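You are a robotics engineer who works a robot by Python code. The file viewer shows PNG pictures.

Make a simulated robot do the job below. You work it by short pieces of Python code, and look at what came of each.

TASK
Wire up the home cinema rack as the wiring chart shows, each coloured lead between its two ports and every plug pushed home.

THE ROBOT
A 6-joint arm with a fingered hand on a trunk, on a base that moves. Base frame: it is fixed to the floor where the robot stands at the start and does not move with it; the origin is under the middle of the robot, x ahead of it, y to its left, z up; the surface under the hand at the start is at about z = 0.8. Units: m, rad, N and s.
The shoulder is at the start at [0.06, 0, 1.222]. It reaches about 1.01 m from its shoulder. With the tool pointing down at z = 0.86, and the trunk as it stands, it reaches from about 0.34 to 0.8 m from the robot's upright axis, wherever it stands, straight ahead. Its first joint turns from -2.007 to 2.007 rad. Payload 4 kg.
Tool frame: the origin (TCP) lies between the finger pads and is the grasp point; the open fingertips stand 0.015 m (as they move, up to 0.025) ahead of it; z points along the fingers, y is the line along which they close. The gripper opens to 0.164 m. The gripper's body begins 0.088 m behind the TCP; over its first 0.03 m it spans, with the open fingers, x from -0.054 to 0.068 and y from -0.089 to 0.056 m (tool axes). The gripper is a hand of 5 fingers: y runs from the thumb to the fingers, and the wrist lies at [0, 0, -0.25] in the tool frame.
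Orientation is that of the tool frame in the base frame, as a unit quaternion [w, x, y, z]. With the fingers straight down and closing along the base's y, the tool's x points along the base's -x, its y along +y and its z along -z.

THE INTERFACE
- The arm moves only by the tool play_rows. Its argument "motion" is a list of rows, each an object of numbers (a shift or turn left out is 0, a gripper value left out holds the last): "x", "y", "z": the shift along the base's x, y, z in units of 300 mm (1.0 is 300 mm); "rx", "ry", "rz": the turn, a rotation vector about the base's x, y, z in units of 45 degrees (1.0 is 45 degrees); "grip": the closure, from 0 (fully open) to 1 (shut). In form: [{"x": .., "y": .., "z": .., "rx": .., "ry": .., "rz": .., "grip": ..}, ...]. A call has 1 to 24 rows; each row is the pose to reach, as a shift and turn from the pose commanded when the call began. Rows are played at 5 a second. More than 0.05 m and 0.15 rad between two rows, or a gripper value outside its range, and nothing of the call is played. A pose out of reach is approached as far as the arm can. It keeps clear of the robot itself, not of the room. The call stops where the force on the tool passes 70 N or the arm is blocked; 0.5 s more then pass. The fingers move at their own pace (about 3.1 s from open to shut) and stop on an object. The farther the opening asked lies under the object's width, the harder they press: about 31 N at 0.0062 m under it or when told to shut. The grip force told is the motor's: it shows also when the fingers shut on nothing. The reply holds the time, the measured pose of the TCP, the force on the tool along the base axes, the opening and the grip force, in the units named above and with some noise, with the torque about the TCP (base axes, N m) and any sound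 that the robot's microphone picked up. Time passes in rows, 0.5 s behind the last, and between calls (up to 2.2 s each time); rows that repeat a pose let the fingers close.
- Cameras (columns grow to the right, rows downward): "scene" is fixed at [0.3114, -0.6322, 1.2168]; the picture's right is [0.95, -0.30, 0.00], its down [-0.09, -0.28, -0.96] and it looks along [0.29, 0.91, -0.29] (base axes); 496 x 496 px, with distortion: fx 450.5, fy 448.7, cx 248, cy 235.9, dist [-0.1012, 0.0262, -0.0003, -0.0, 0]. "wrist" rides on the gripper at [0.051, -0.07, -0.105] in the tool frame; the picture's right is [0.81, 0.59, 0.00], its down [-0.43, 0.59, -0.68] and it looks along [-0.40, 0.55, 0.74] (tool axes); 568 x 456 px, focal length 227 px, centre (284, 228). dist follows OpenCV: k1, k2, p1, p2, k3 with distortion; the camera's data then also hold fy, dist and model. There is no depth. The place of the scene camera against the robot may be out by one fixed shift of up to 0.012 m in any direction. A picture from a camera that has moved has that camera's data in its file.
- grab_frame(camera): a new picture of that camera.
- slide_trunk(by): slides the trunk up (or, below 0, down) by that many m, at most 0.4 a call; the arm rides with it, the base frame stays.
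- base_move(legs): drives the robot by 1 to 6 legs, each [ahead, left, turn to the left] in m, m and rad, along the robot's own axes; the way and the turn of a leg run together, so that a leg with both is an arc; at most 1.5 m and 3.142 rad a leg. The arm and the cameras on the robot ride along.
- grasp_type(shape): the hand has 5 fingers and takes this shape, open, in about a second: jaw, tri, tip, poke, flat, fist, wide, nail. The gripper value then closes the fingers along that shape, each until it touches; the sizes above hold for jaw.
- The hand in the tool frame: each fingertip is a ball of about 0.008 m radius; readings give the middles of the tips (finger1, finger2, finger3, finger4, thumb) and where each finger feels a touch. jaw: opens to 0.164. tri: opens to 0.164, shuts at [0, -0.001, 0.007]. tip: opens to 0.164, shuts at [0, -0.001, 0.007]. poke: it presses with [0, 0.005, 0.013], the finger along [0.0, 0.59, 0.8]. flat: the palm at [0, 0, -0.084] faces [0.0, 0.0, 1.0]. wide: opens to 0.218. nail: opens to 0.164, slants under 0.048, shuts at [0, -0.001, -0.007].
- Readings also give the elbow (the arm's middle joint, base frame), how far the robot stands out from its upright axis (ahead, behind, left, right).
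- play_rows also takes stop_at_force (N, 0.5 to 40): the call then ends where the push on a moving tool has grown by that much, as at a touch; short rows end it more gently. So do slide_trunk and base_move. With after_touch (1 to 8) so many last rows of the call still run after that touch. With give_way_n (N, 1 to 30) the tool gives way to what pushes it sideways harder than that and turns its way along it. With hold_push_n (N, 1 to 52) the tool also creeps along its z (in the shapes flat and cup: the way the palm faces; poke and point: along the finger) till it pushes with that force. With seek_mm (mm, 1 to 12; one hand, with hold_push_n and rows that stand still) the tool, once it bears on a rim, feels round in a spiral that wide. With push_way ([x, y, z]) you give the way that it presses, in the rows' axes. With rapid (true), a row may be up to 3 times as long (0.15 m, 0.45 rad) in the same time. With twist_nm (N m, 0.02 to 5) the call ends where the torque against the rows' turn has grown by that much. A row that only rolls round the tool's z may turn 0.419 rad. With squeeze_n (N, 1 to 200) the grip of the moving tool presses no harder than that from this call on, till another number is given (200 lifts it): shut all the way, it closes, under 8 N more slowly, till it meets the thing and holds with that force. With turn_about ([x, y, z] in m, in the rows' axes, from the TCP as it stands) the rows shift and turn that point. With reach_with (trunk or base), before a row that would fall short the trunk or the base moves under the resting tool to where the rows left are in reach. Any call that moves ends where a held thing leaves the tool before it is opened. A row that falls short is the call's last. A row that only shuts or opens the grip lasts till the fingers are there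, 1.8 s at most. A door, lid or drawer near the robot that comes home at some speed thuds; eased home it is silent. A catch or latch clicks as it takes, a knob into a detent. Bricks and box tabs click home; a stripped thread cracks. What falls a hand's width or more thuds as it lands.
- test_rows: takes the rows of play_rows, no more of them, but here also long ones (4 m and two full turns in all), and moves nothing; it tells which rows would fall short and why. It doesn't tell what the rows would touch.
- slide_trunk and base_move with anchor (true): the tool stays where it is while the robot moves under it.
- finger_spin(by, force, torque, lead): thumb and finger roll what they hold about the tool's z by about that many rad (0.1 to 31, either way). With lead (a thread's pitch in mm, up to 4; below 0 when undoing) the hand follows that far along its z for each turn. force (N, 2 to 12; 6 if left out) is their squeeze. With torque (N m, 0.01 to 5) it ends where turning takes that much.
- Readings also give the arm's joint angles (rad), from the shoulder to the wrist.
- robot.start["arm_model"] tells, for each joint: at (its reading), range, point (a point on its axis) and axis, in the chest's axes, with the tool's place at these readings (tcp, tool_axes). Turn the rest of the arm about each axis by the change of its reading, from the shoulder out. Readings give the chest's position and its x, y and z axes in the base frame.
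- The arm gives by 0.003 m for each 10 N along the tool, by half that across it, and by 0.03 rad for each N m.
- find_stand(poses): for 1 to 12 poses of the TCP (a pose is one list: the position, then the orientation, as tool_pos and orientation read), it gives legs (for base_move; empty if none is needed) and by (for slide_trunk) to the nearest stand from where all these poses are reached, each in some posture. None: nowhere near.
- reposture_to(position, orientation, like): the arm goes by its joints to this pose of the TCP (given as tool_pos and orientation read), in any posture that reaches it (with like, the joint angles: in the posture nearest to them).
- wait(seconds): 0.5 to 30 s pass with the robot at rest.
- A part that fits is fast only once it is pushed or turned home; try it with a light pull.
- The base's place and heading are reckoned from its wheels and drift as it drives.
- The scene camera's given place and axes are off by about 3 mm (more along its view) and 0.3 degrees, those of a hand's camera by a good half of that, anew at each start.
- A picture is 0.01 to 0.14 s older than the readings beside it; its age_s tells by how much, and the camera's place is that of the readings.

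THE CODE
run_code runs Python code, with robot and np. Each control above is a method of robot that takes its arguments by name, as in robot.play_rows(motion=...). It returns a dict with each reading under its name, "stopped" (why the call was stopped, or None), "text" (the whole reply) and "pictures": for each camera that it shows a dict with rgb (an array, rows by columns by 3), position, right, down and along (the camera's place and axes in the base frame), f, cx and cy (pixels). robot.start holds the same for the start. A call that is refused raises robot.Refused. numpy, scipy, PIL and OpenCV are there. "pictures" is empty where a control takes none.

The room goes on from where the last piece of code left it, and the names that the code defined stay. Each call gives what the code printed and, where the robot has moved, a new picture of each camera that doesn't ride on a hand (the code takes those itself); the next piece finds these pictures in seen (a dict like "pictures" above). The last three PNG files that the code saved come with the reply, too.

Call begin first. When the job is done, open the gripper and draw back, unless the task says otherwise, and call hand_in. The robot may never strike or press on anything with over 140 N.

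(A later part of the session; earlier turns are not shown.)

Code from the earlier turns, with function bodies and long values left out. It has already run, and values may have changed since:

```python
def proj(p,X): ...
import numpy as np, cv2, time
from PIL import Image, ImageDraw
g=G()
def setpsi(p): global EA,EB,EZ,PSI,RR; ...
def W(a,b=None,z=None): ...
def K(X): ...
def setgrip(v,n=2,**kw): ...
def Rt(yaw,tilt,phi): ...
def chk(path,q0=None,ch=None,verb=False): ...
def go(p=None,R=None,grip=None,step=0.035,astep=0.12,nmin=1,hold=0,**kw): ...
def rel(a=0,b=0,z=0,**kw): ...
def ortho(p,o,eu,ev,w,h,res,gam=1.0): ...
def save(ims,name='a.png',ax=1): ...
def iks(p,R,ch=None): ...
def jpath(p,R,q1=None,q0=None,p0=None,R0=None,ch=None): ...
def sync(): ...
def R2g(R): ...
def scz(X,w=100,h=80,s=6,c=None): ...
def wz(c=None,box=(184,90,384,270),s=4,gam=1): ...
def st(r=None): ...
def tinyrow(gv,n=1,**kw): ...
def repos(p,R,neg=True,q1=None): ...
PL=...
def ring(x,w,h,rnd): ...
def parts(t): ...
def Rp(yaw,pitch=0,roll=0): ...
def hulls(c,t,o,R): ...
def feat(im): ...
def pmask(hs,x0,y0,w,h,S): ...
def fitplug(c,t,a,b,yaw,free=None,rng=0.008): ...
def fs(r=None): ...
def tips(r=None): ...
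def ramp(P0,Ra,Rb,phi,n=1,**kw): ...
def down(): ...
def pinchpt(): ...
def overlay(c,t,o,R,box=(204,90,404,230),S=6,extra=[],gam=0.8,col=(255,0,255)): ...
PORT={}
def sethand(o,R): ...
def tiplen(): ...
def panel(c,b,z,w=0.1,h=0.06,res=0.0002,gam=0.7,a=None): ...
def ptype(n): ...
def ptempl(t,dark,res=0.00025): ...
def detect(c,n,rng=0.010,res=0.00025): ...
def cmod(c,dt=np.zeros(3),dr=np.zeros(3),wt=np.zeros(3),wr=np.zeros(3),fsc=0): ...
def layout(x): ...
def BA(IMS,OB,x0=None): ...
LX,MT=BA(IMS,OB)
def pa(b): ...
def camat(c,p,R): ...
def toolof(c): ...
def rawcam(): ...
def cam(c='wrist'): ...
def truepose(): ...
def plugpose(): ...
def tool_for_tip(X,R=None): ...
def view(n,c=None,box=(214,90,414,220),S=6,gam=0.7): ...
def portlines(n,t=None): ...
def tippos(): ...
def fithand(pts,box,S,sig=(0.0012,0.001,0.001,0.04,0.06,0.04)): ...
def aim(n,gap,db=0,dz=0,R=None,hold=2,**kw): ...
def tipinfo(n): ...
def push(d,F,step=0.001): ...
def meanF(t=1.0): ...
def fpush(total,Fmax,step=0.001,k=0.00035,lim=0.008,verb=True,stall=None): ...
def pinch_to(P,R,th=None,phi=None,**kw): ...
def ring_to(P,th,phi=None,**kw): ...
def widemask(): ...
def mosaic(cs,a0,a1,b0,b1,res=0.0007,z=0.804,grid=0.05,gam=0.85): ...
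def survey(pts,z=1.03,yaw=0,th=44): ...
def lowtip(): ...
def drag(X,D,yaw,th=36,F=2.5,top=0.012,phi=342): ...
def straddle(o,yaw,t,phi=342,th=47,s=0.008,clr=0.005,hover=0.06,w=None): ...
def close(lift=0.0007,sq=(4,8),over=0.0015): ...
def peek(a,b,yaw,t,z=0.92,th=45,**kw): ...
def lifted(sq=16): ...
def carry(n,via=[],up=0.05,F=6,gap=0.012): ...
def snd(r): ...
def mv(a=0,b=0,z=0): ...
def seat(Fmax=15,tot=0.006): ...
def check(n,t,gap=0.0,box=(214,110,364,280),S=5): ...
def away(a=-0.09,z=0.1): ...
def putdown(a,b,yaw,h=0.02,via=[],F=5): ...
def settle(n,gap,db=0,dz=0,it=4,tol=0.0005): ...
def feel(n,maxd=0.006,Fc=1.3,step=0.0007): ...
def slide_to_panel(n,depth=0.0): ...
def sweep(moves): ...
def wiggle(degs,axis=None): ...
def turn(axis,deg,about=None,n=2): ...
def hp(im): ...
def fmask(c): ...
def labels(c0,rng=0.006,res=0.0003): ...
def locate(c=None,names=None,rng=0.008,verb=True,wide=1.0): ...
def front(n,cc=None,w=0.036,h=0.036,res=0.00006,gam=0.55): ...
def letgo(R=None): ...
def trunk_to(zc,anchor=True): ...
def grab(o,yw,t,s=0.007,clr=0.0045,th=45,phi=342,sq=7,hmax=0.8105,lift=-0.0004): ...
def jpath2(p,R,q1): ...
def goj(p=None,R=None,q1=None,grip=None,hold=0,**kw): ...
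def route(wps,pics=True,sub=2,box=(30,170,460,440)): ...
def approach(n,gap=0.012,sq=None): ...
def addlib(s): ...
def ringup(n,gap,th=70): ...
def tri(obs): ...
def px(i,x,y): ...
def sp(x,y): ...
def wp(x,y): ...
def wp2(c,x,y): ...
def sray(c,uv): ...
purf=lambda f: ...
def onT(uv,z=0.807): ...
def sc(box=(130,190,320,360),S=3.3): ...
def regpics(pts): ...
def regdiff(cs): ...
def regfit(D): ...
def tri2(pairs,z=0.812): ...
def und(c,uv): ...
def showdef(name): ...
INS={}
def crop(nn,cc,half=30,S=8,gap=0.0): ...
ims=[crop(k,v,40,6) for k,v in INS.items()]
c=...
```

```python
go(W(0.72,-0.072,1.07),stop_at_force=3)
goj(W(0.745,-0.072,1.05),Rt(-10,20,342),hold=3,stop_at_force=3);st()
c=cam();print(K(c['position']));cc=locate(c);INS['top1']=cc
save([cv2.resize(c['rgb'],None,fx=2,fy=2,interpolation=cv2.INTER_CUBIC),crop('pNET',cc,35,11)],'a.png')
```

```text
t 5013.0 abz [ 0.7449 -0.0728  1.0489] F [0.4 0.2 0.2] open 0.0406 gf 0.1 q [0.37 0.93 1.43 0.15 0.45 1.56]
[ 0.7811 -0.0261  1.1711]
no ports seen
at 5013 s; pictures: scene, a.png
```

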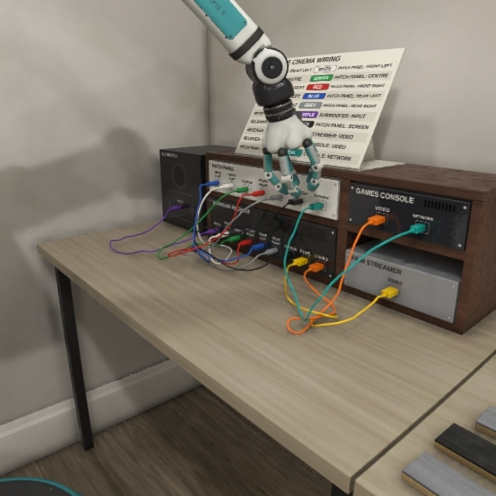

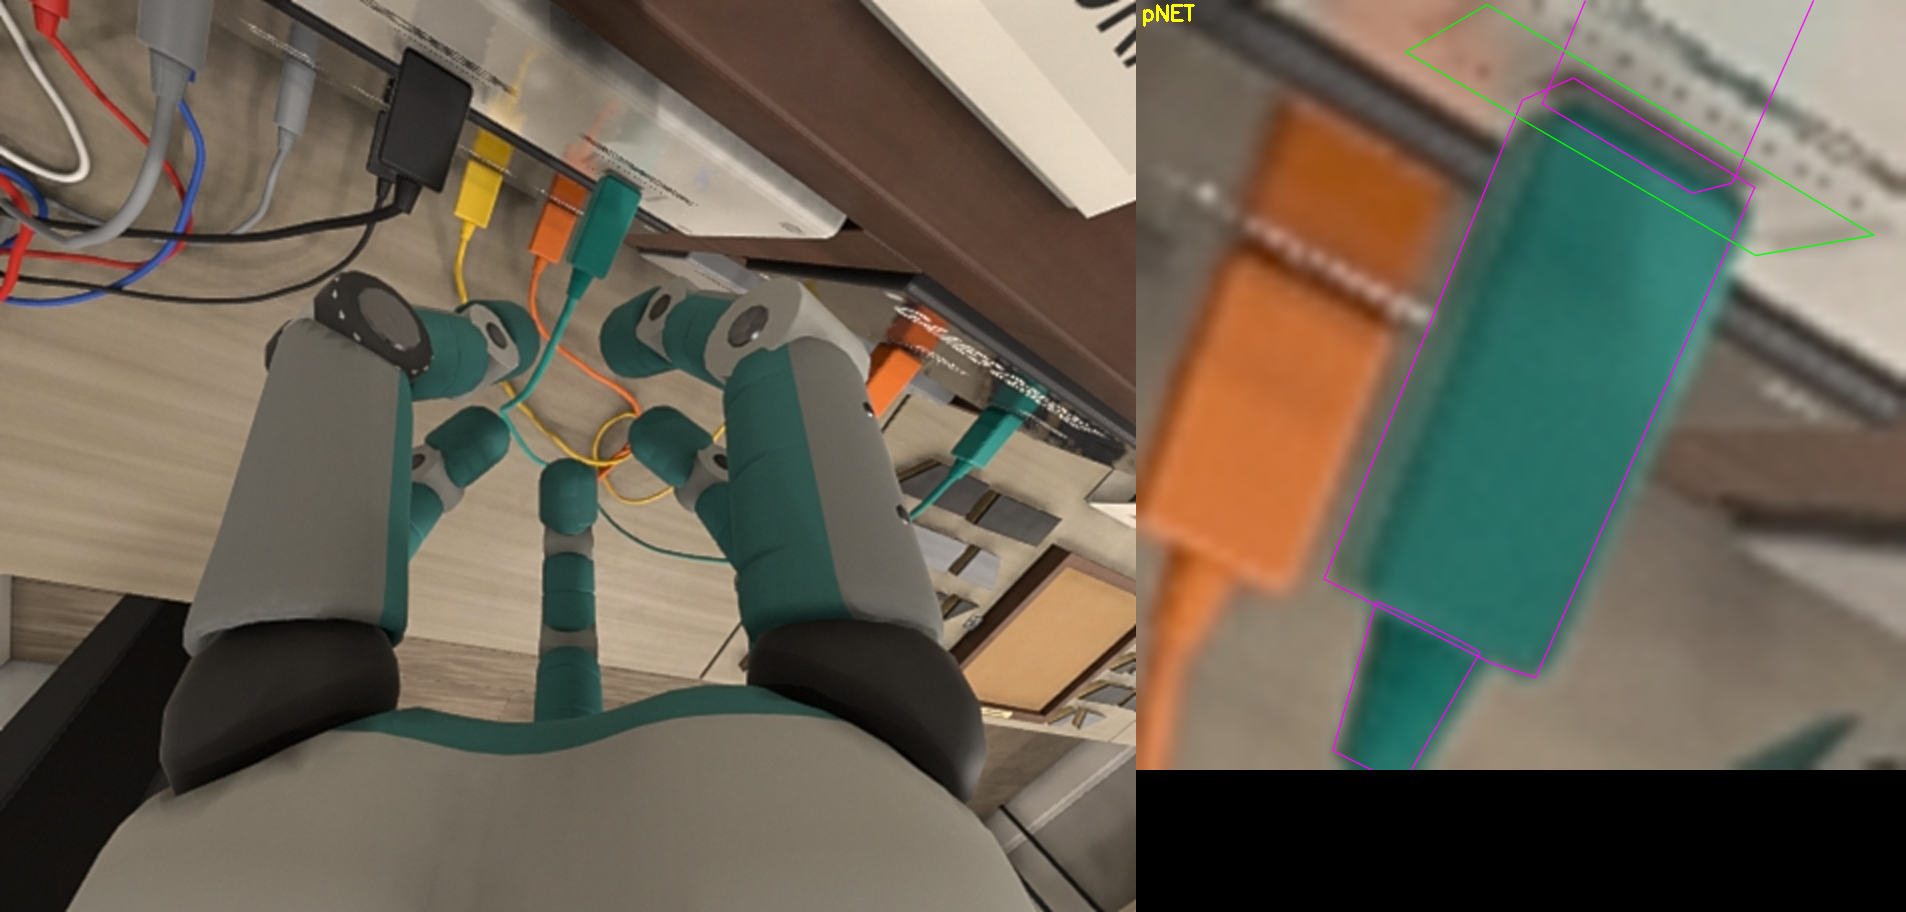

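```python
for key,b in (('top2',-0.232),('top3',-0.322)):
    r=goj(W(0.743,b,1.05),Rt(-10,20,342),hold=3,stop_at_force=3);st()
    if r['stopped']: break
    c=cam();INS[key]=camat(c,g.p,g.R)
save([crop('cVID',INS['top2'],35,9),crop('cNET',INS['top3'],35,9),crop('sVID',INS['top3'],26,12)],'a.png')
save([cv2.resize(INS[k]['rgb'][:260],None,fx=1.7,fy=1.7,interpolation=cv2.INTER_CUBIC) for k in ('top2','top3')],'b.png')
```

```text
t 5020.6 abz [ 0.743  -0.2315  1.05  ] F [-0.  -0.  -0.3] open 0.0406 gf 0.1 q [0.58 1.13 1.03 0.22 0.67 1.31]
t 5025.8 abz [ 0.7435 -0.3204  1.0497] F [0.  0.4 0. ] open 0.0406 gf 0.1 q [0.68 1.37 0.56 0.21 0.91 1.26]
at 5026 s; pictures: scene, a.png, b.png
```

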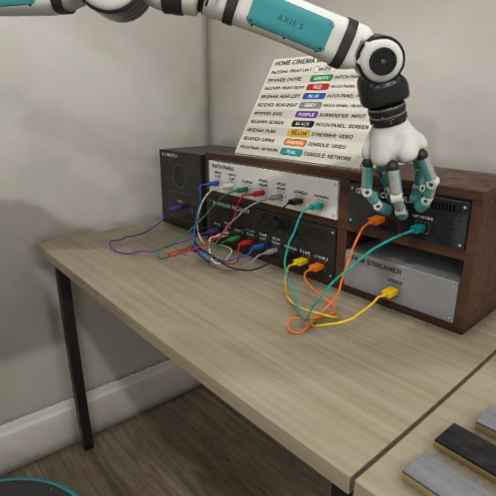

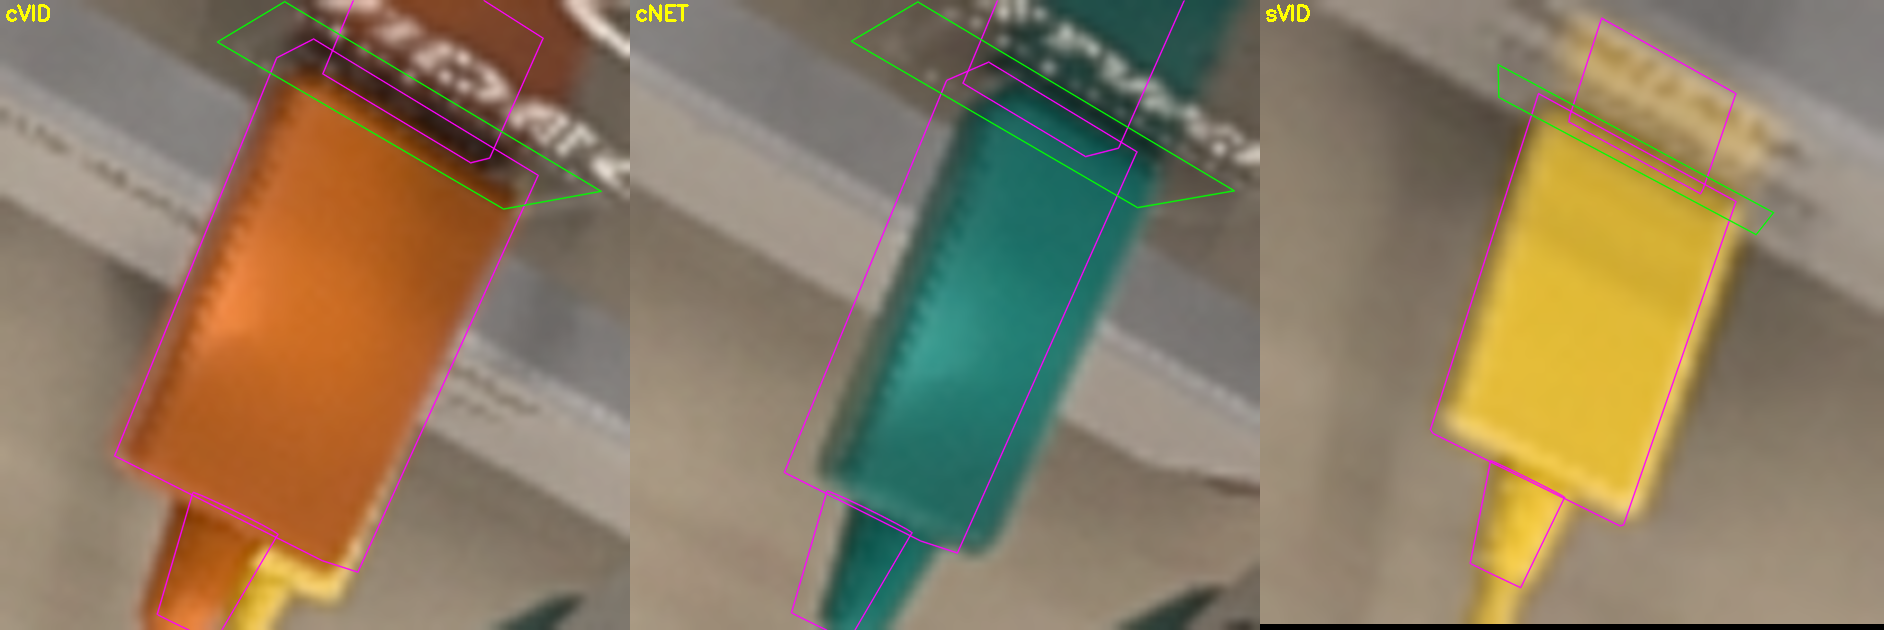

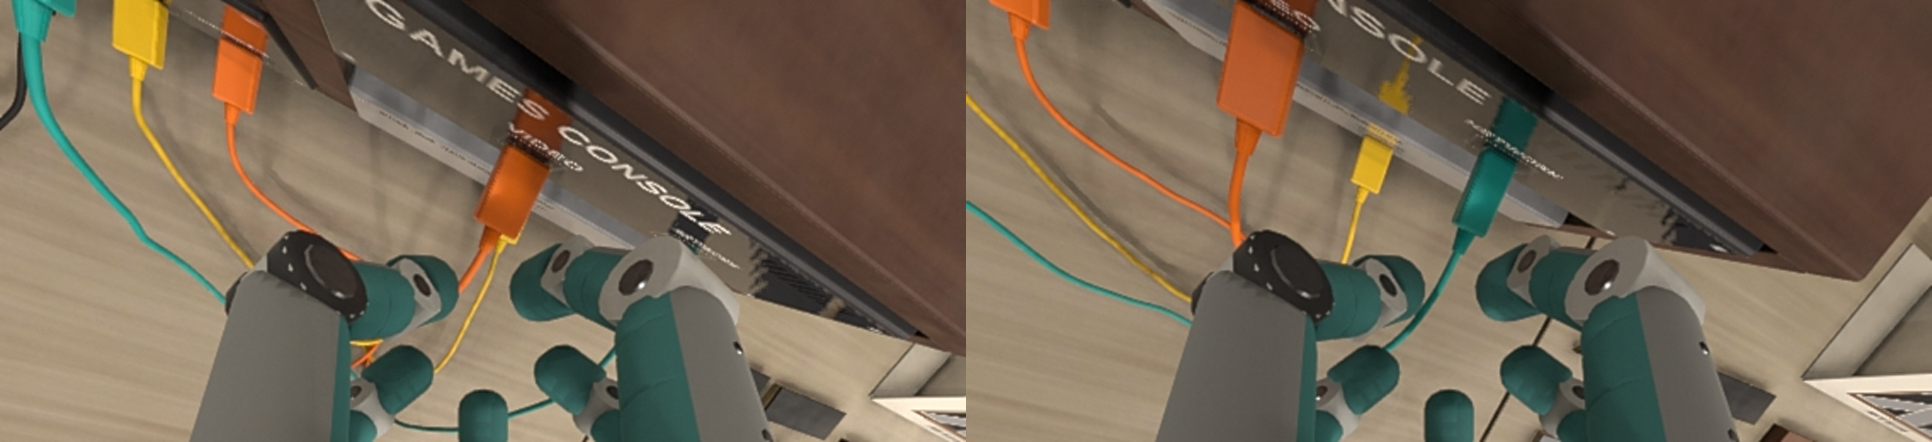

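```python
for key,b in (('t4',-0.12),('t5',-0.007),('t6',0.05),('t7',0.11),('t8',0.17),('t9',0.235),('t10',0.30)):
    r=goj(W(0.745,b,1.05),Rt(-10,20,342),hold=3,stop_at_force=3)
    if r['stopped']: break
    c=cam();INS[key]=camat(c,g.p,g.R)
st()
def strip(keys): return [cv2.resize(INS[k]['rgb'][0:190,130:440],None,fx=3,fy=3,interpolation=cv2.INTER_CUBIC) for k in keys]
A=strip(['t4','t5','t6','t7','t8','t9']);save([np.vstack([np.hstack(A[0:2]),np.hstack(A[2:4]),np.hstack(A[4:6])])],'a.png')
save([crop('pSCREEN',INS['t5'],35,9),crop('cVID',INS['top2'],35,9),crop('rBASS',INS['t10'],26,12)],'b.png')
```

```text
t 5057.5 abz [0.7477 0.2995 1.0483] F [ 0.2 -0.1 -0.3] open 0.0406 gf 0.0 q [-0.25  0.87  1.53 -0.35  0.44  2.59]
at 5058 s; pictures: scene, a.png, b.png
```

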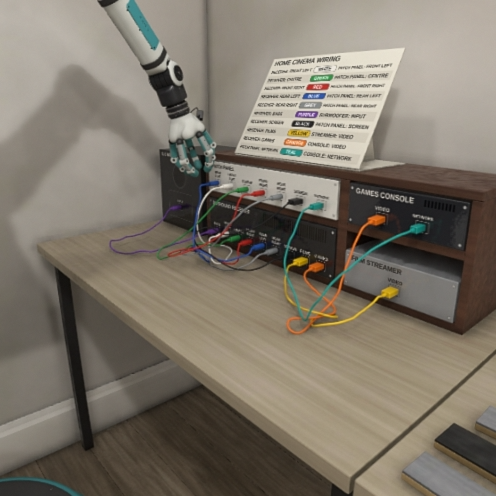

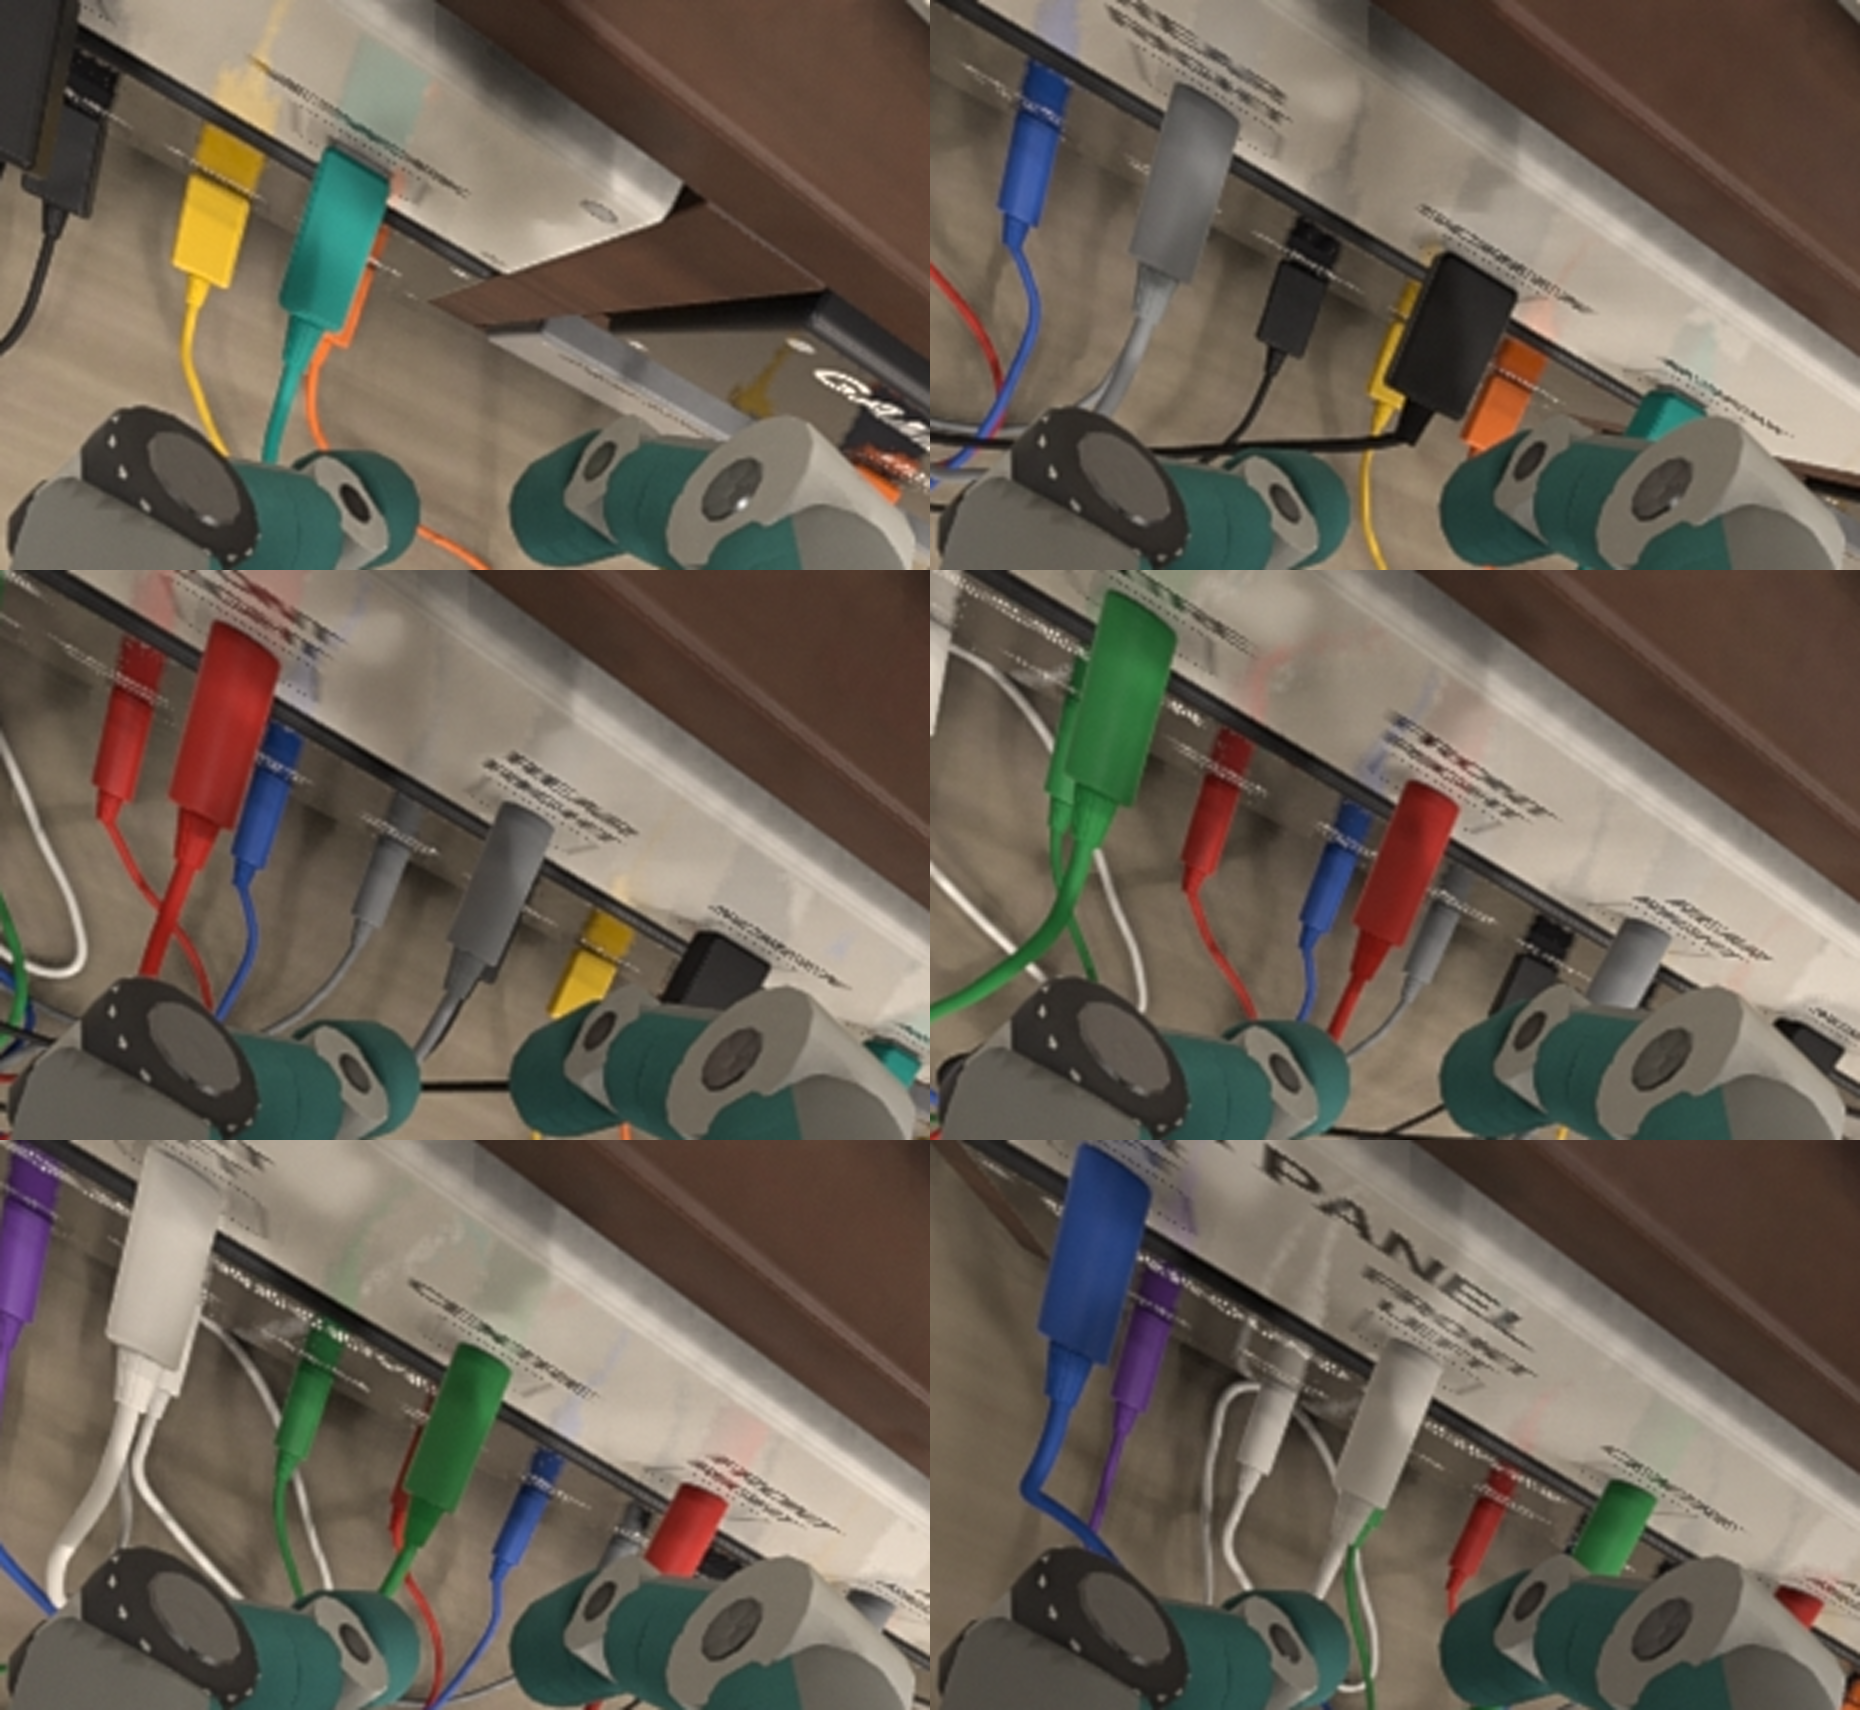

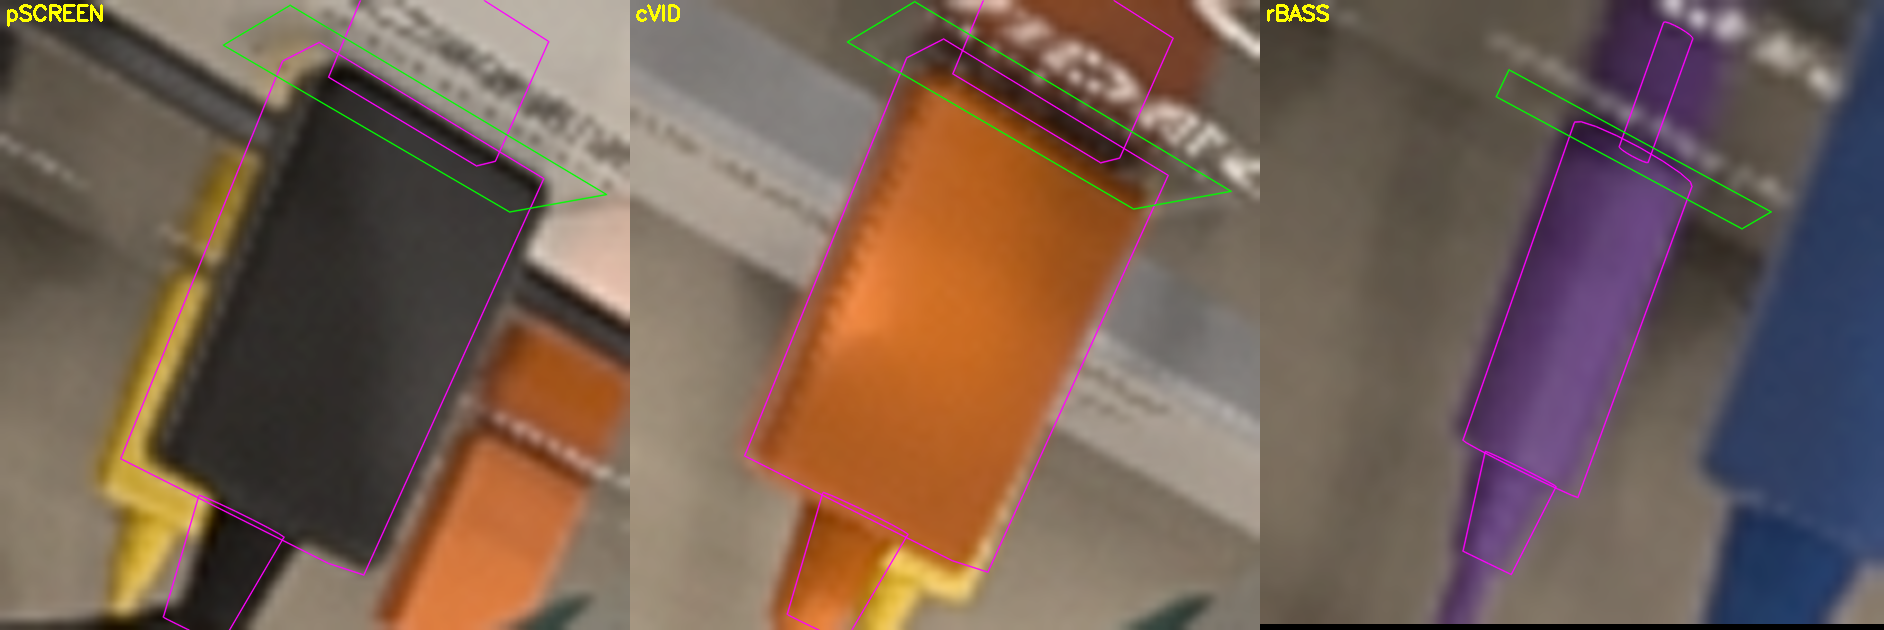

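```python
def rowimg(c,b0,b1,z,res=0.00016):
    o_=W(0.802,(b0+b1)/2,z);w=b1-b0;h=0.06
    im=Image.fromarray(ortho(c,o_,-EB,EA,w,h,res,0.7));d=ImageDraw.Draw(im,'RGBA');nu,nv=im.size
    for off,col in ((0,(0,255,0,140)),(-0.032,(255,0,255,140))):
        pts=[(nu/2-(b-(b0+b1)/2)/res,nv/2-(0.8205+0.008*b+off-0.802)/res) for b in (b0,b1)];d.line(pts,fill=col)
    return np.array(im)
rows=[rowimg(INS['top1'],-0.11,0.17,0.850),rowimg(INS['t5'],-0.11,0.17,0.850),rowimg(INS['t7'],-0.01,0.27,0.848),rowimg(INS['t9'],0.08,0.36,0.848)]
save([np.vstack([r[:370,:1745] for r in rows])],'a.png')
rows=[rowimg(INS['top1'],-0.11,0.17,0.996),rowimg(INS['t4'],-0.27,0.01,0.996),rowimg(INS['top2'],-0.35,-0.07,0.996),rowimg(INS['top3'],-0.41,-0.13,0.996)]
save([np.vstack([r[:370,:1745] for r in rows])],'b.png')
```

```text
at 5058 s; pictures: a.png, b.png
```

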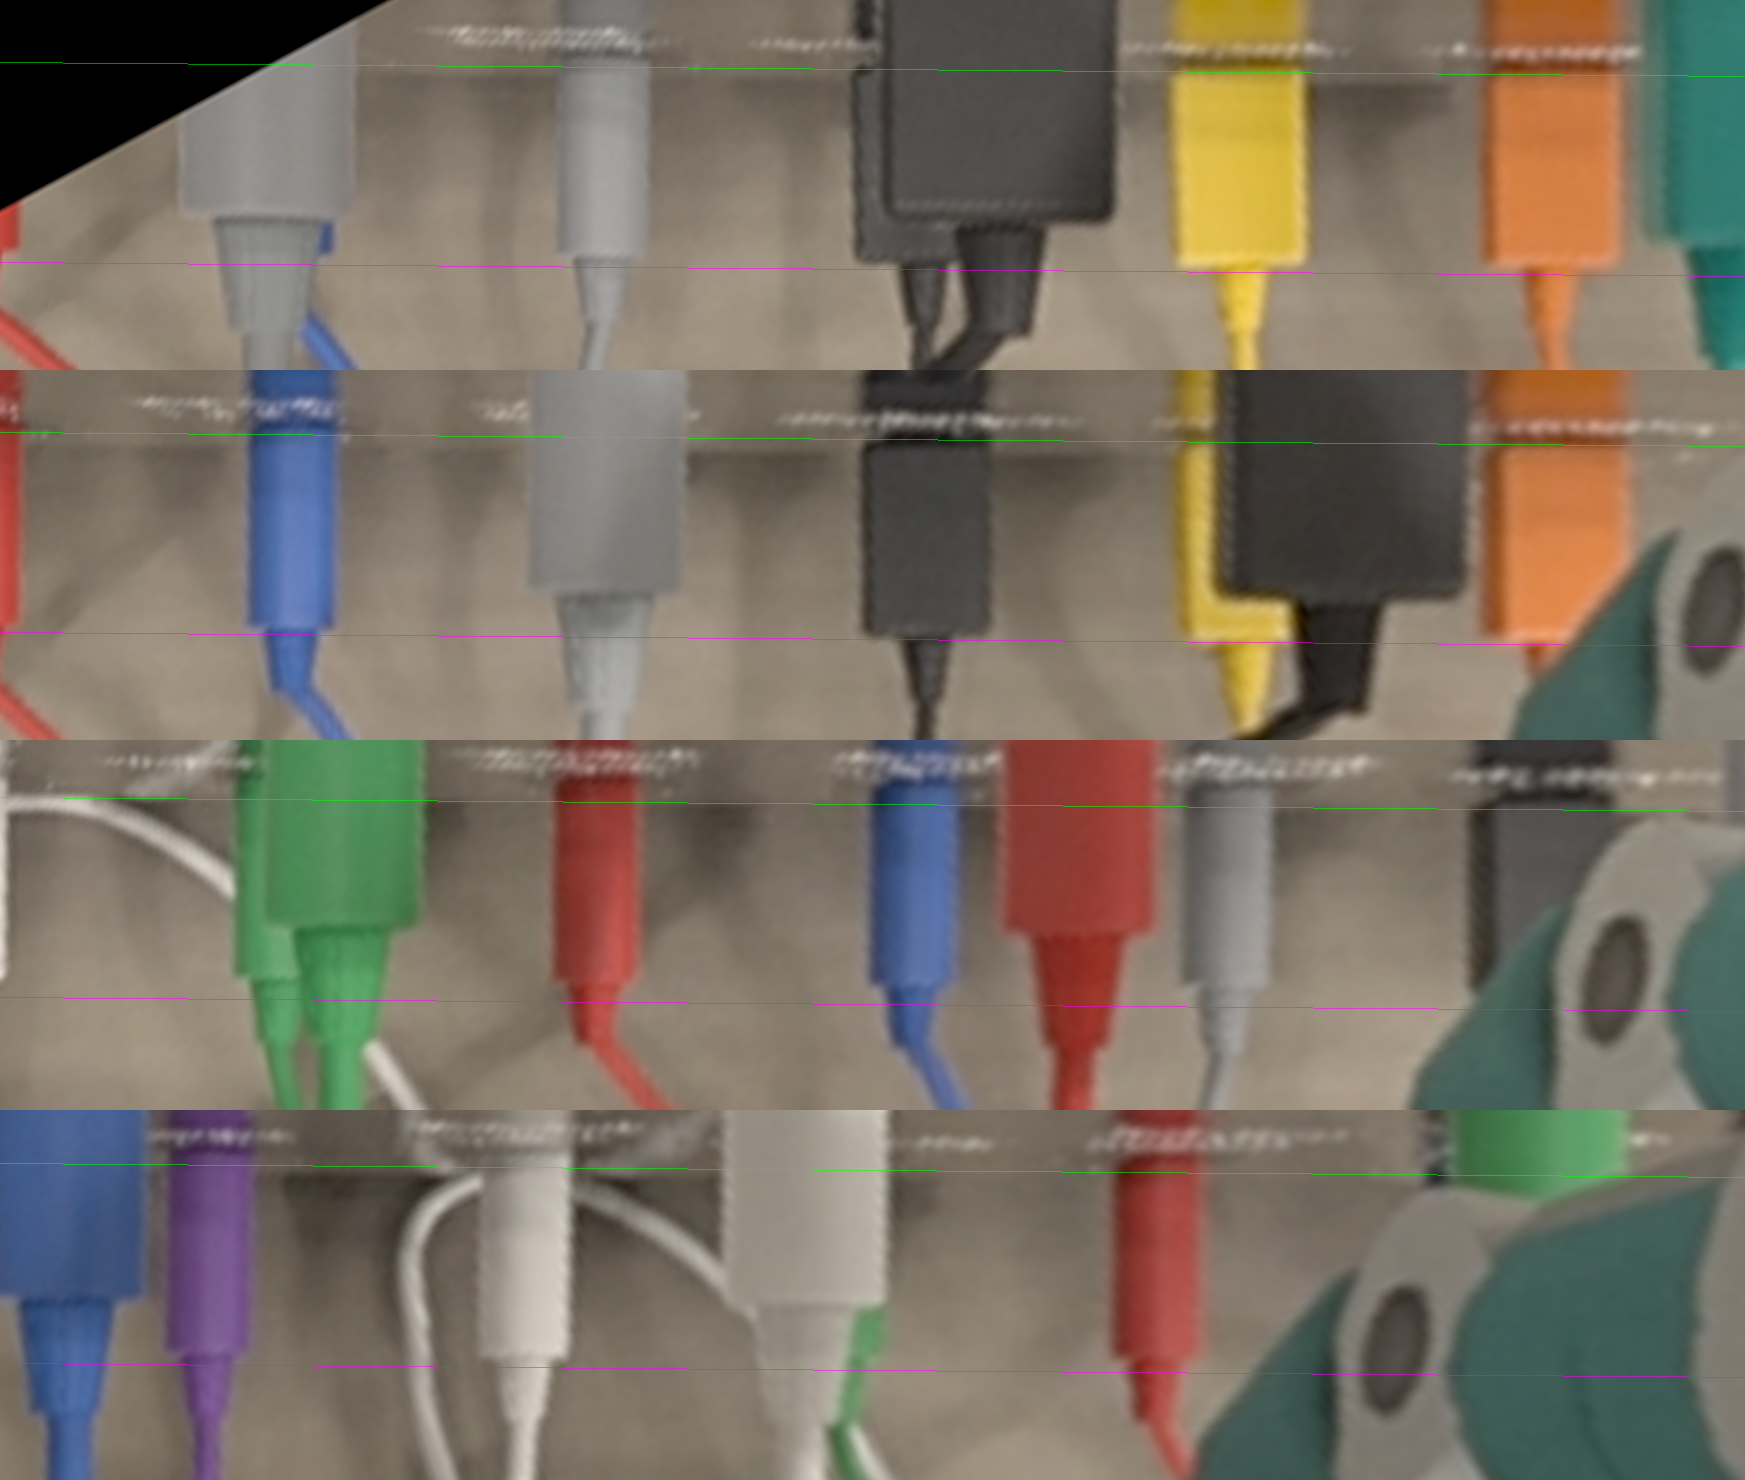

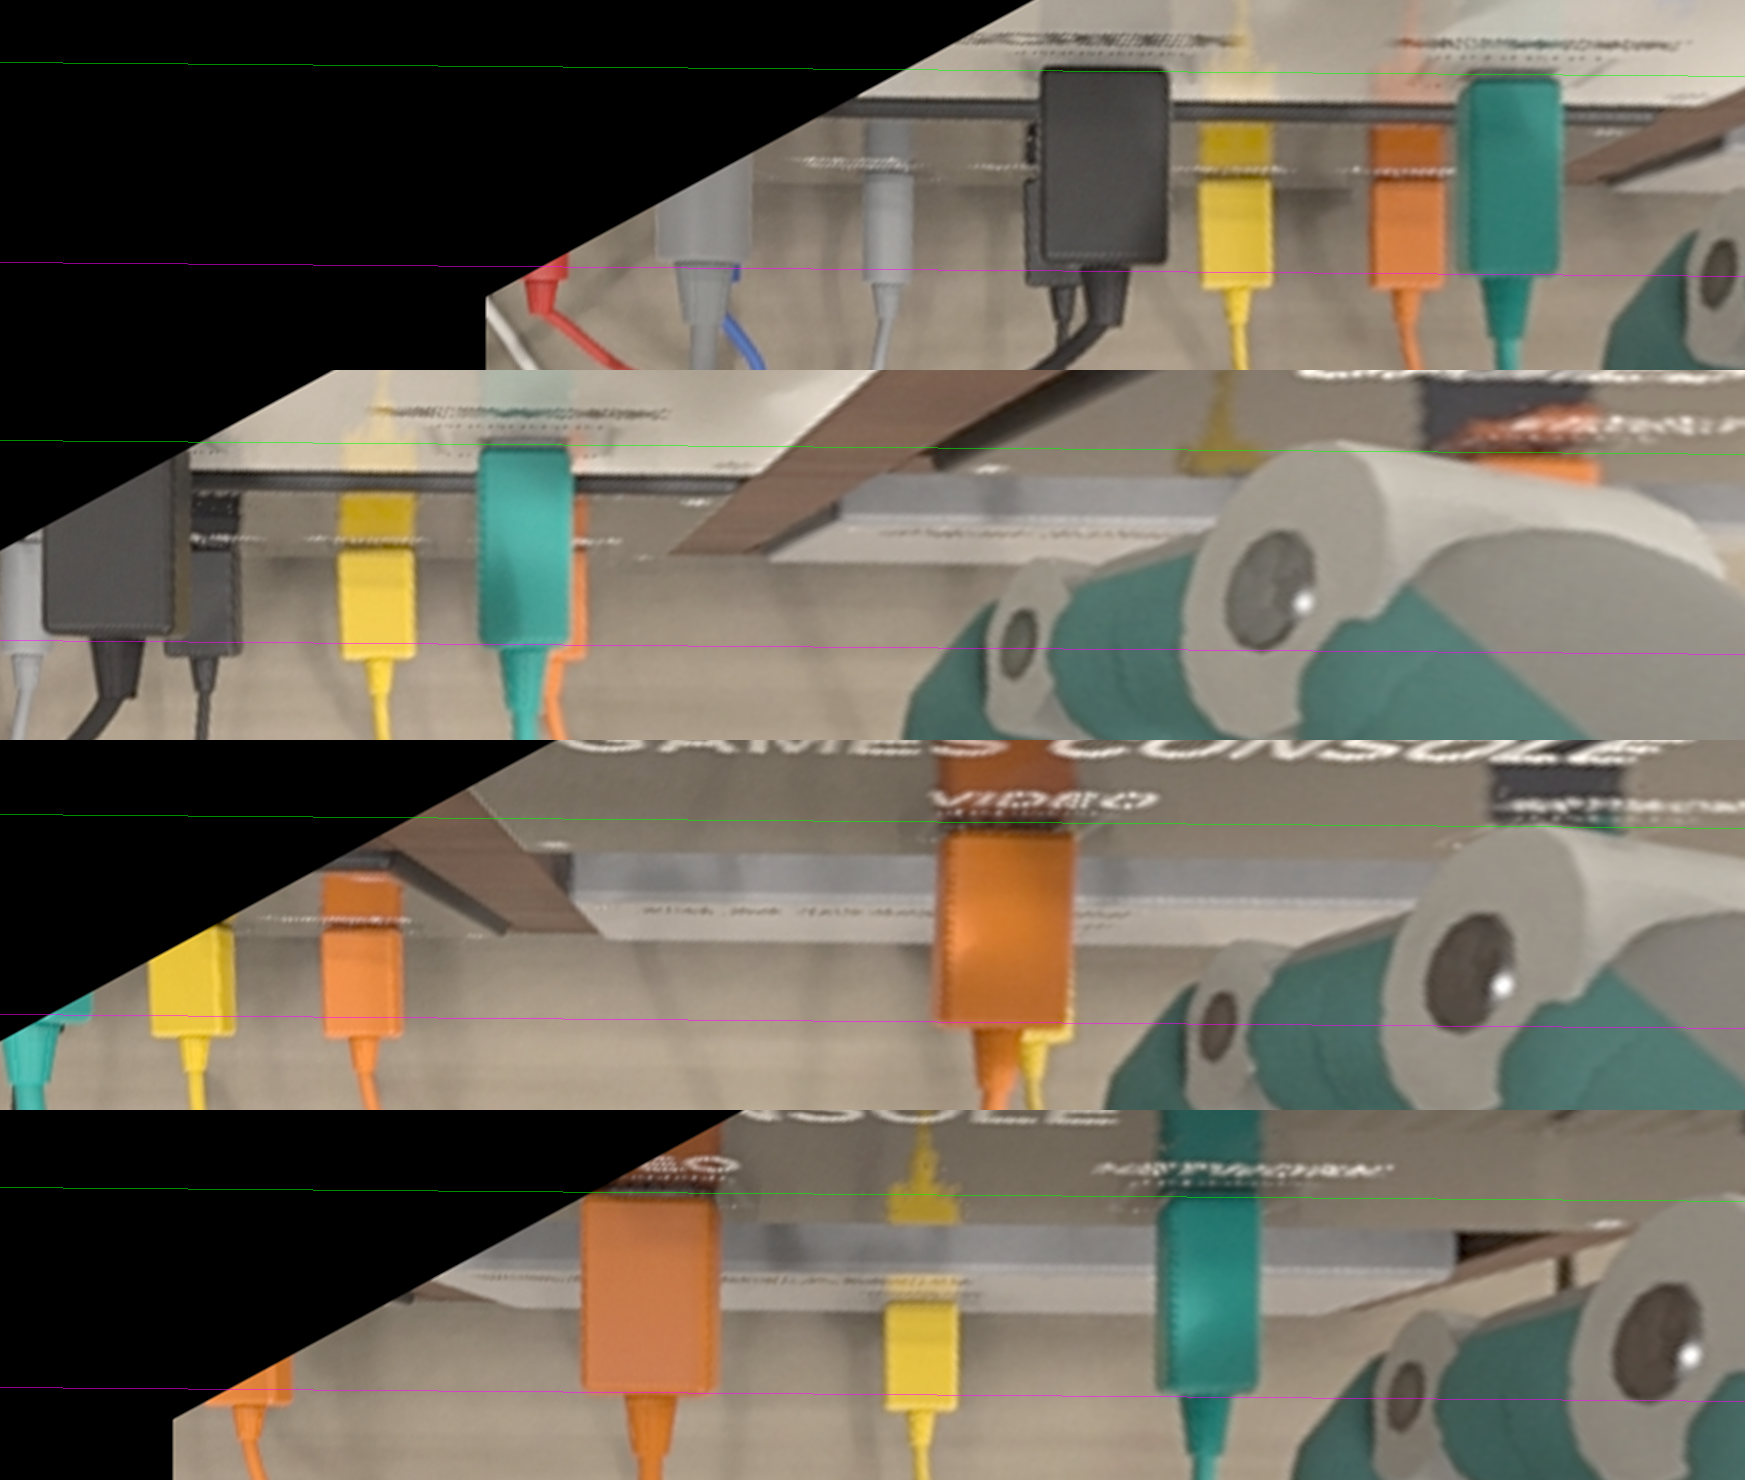

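```python
go(W(0.68,0.30,1.09),stop_at_force=3)
goj(W(0.68,0.42,1.08),Rt(15,22,342),stop_at_force=3)
goj(W(0.70,0.53,1.0),Rt(15,22,342),stop_at_force=3)
goj(W(0.752,0.535,0.95),Rt(10,22,342),hold=3,stop_at_force=3);st()
c=cam();INS['sub']=camat(c,g.p,g.R)
save([cv2.resize(c['rgb'],None,fx=1.7,fy=1.7,interpolation=cv2.INTER_CUBIC),crop('sub',INS['sub'],35,11)],'a.png')
```

```text
t 5076.4 abz [0.7498 0.5347 0.9494] F [ 0.1 -0.   0.5] open 0.0406 gf 0.1 q [-0.55  1.26  1.07 -0.3   0.47  2.49]
at 5076 s; pictures: scene, a.png
```

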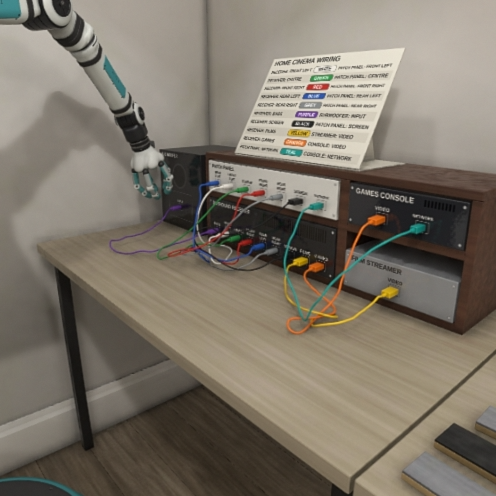

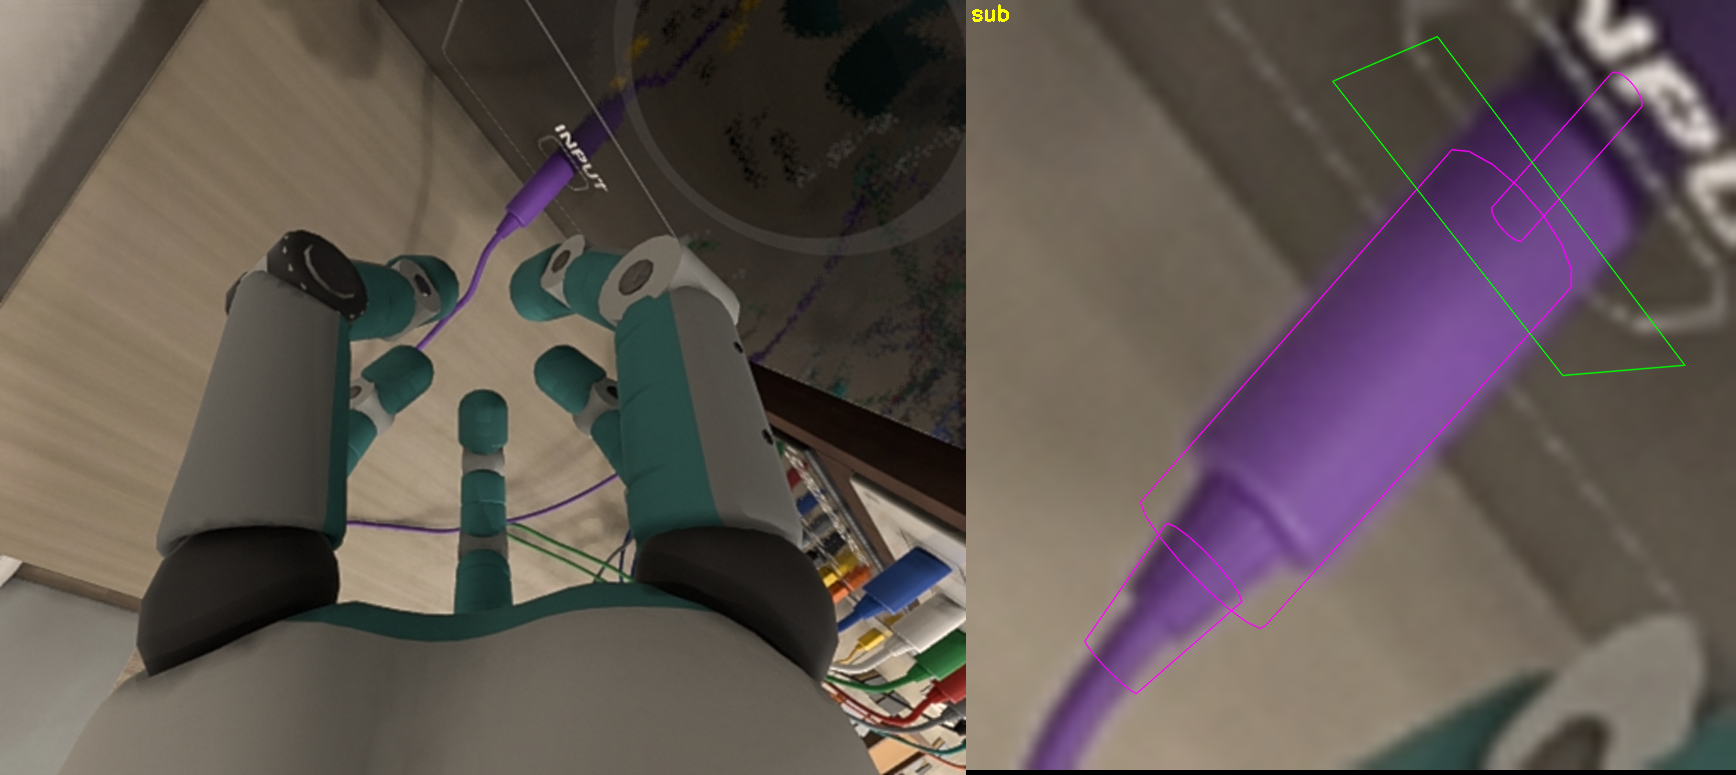

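```python
goj(W(0.66,0.52,1.05),Rt(15,22,342),stop_at_force=3)
goj(W(0.64,0.25,1.10),Rt(5,22,342));goj(W(0.64,-0.07,1.10),Rt(0,25,342));st()
for nn in ('pNET','cVID'):
    P=W(PORT[nn])-0.0445*EA
    print(nn,[q.round(2) for q in iks(P,Rt(0,70,342))])
path,q1=jpath(W(0.70,-0.072,1.03),Rt(0,70,342));print(chk(path),q1)
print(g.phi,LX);showdef('labels');showdef('detect')
```

```text
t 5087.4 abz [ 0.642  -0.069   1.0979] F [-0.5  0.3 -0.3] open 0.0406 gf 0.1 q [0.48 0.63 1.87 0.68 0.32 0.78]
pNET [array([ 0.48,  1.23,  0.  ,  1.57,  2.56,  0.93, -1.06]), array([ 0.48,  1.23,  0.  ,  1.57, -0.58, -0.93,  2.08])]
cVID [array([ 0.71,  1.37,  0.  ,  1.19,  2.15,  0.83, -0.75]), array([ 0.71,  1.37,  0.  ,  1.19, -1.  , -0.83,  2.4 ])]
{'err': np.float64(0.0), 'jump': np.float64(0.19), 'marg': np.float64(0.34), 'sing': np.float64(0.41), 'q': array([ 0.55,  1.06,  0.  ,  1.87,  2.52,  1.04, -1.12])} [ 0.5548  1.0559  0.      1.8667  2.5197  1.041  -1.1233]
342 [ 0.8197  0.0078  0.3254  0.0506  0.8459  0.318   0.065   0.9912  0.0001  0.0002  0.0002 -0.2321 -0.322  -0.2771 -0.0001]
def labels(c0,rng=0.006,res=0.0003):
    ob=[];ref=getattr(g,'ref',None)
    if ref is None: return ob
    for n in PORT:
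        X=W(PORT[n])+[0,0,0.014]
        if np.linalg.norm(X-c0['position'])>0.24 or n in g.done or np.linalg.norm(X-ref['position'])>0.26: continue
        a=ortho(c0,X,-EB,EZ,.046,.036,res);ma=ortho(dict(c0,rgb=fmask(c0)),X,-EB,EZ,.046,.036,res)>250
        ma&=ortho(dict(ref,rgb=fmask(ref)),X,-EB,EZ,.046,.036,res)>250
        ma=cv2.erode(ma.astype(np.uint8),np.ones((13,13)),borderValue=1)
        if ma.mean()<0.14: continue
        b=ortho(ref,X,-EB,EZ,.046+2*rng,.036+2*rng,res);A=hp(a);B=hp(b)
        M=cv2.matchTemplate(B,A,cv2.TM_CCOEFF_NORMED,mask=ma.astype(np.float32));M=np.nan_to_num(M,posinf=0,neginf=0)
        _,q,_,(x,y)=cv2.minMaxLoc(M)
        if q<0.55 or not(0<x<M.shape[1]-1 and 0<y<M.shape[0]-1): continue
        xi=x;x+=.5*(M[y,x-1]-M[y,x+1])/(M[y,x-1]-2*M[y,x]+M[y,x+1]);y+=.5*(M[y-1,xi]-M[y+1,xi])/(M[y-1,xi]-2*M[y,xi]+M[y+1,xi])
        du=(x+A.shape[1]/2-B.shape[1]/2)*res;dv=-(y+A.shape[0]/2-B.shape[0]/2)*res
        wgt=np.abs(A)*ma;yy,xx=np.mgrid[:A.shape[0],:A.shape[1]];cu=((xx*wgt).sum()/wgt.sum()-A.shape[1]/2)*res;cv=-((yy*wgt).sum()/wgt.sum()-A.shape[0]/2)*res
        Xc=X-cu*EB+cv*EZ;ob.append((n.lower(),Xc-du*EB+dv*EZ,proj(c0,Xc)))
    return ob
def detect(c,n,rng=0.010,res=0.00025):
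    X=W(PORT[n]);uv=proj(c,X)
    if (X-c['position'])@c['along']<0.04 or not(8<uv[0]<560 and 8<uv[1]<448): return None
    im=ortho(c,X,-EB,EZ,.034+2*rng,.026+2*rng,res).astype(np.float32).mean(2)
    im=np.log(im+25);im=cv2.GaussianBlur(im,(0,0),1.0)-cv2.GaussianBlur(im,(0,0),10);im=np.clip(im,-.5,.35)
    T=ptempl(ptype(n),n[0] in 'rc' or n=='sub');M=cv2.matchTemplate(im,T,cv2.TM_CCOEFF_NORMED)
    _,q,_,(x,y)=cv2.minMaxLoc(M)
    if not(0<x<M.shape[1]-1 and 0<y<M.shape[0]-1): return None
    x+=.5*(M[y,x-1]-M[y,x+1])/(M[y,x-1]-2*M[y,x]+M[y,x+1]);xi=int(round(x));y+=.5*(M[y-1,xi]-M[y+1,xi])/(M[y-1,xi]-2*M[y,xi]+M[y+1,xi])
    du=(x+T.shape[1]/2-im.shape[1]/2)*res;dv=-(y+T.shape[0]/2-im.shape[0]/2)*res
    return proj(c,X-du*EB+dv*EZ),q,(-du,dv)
at 5087 s; pictures: scene
```

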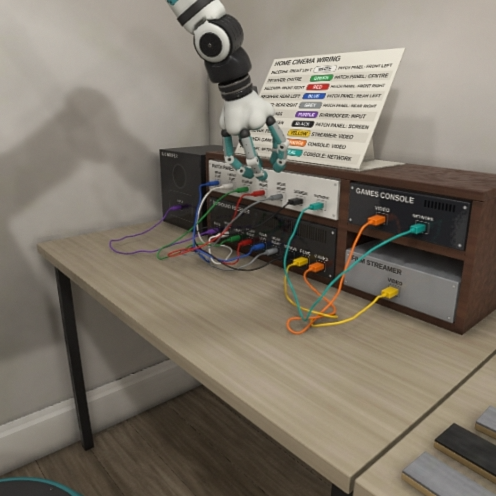

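```python
n='pNET';g.n=None;g.off=np.zeros(3);g.offr=np.zeros(3);g.phi=342
goj(W(0.70,-0.072,1.05),Rt(0,70,342));setgrip(R2g(0.030),1,squeeze_n=3)
rear=W(PORT[n])-0.033*EA;P=rear-0.0125*EA
ring_to(P+W(-0.006,0,0.04),70,hold=1,stop_at_force=3)
ring_to(P+W(-0.004,0,0.014),70,hold=3,stop_at_force=3,step=0.006);fs();st()
c=cam();g.t='rj';save([overlay(c,'rj',rear,Rp(np.degrees(-LX[1])),(214,110,364,280),5,portlines(n,'rj')),scz(W(PORT[n]),90,90,9)],'a.png')
```

```text
op 0.0442 gf 0.1 R [30. 29. 29. 29. 29.] z [6. 6. 6. 6. 7.] ang [ -16.   54.  128. -162.  -90.] F [-0.   0.3 -0.2] {}
t 5096.0 abz [ 0.7646 -0.0722  1.0077] F [-0.   0.3 -0.2] open 0.0442 gf 0.1 q [ 0.49  1.17  1.65  2.56  0.94 -1.08]
at 5096 s; pictures: scene, a.png
```

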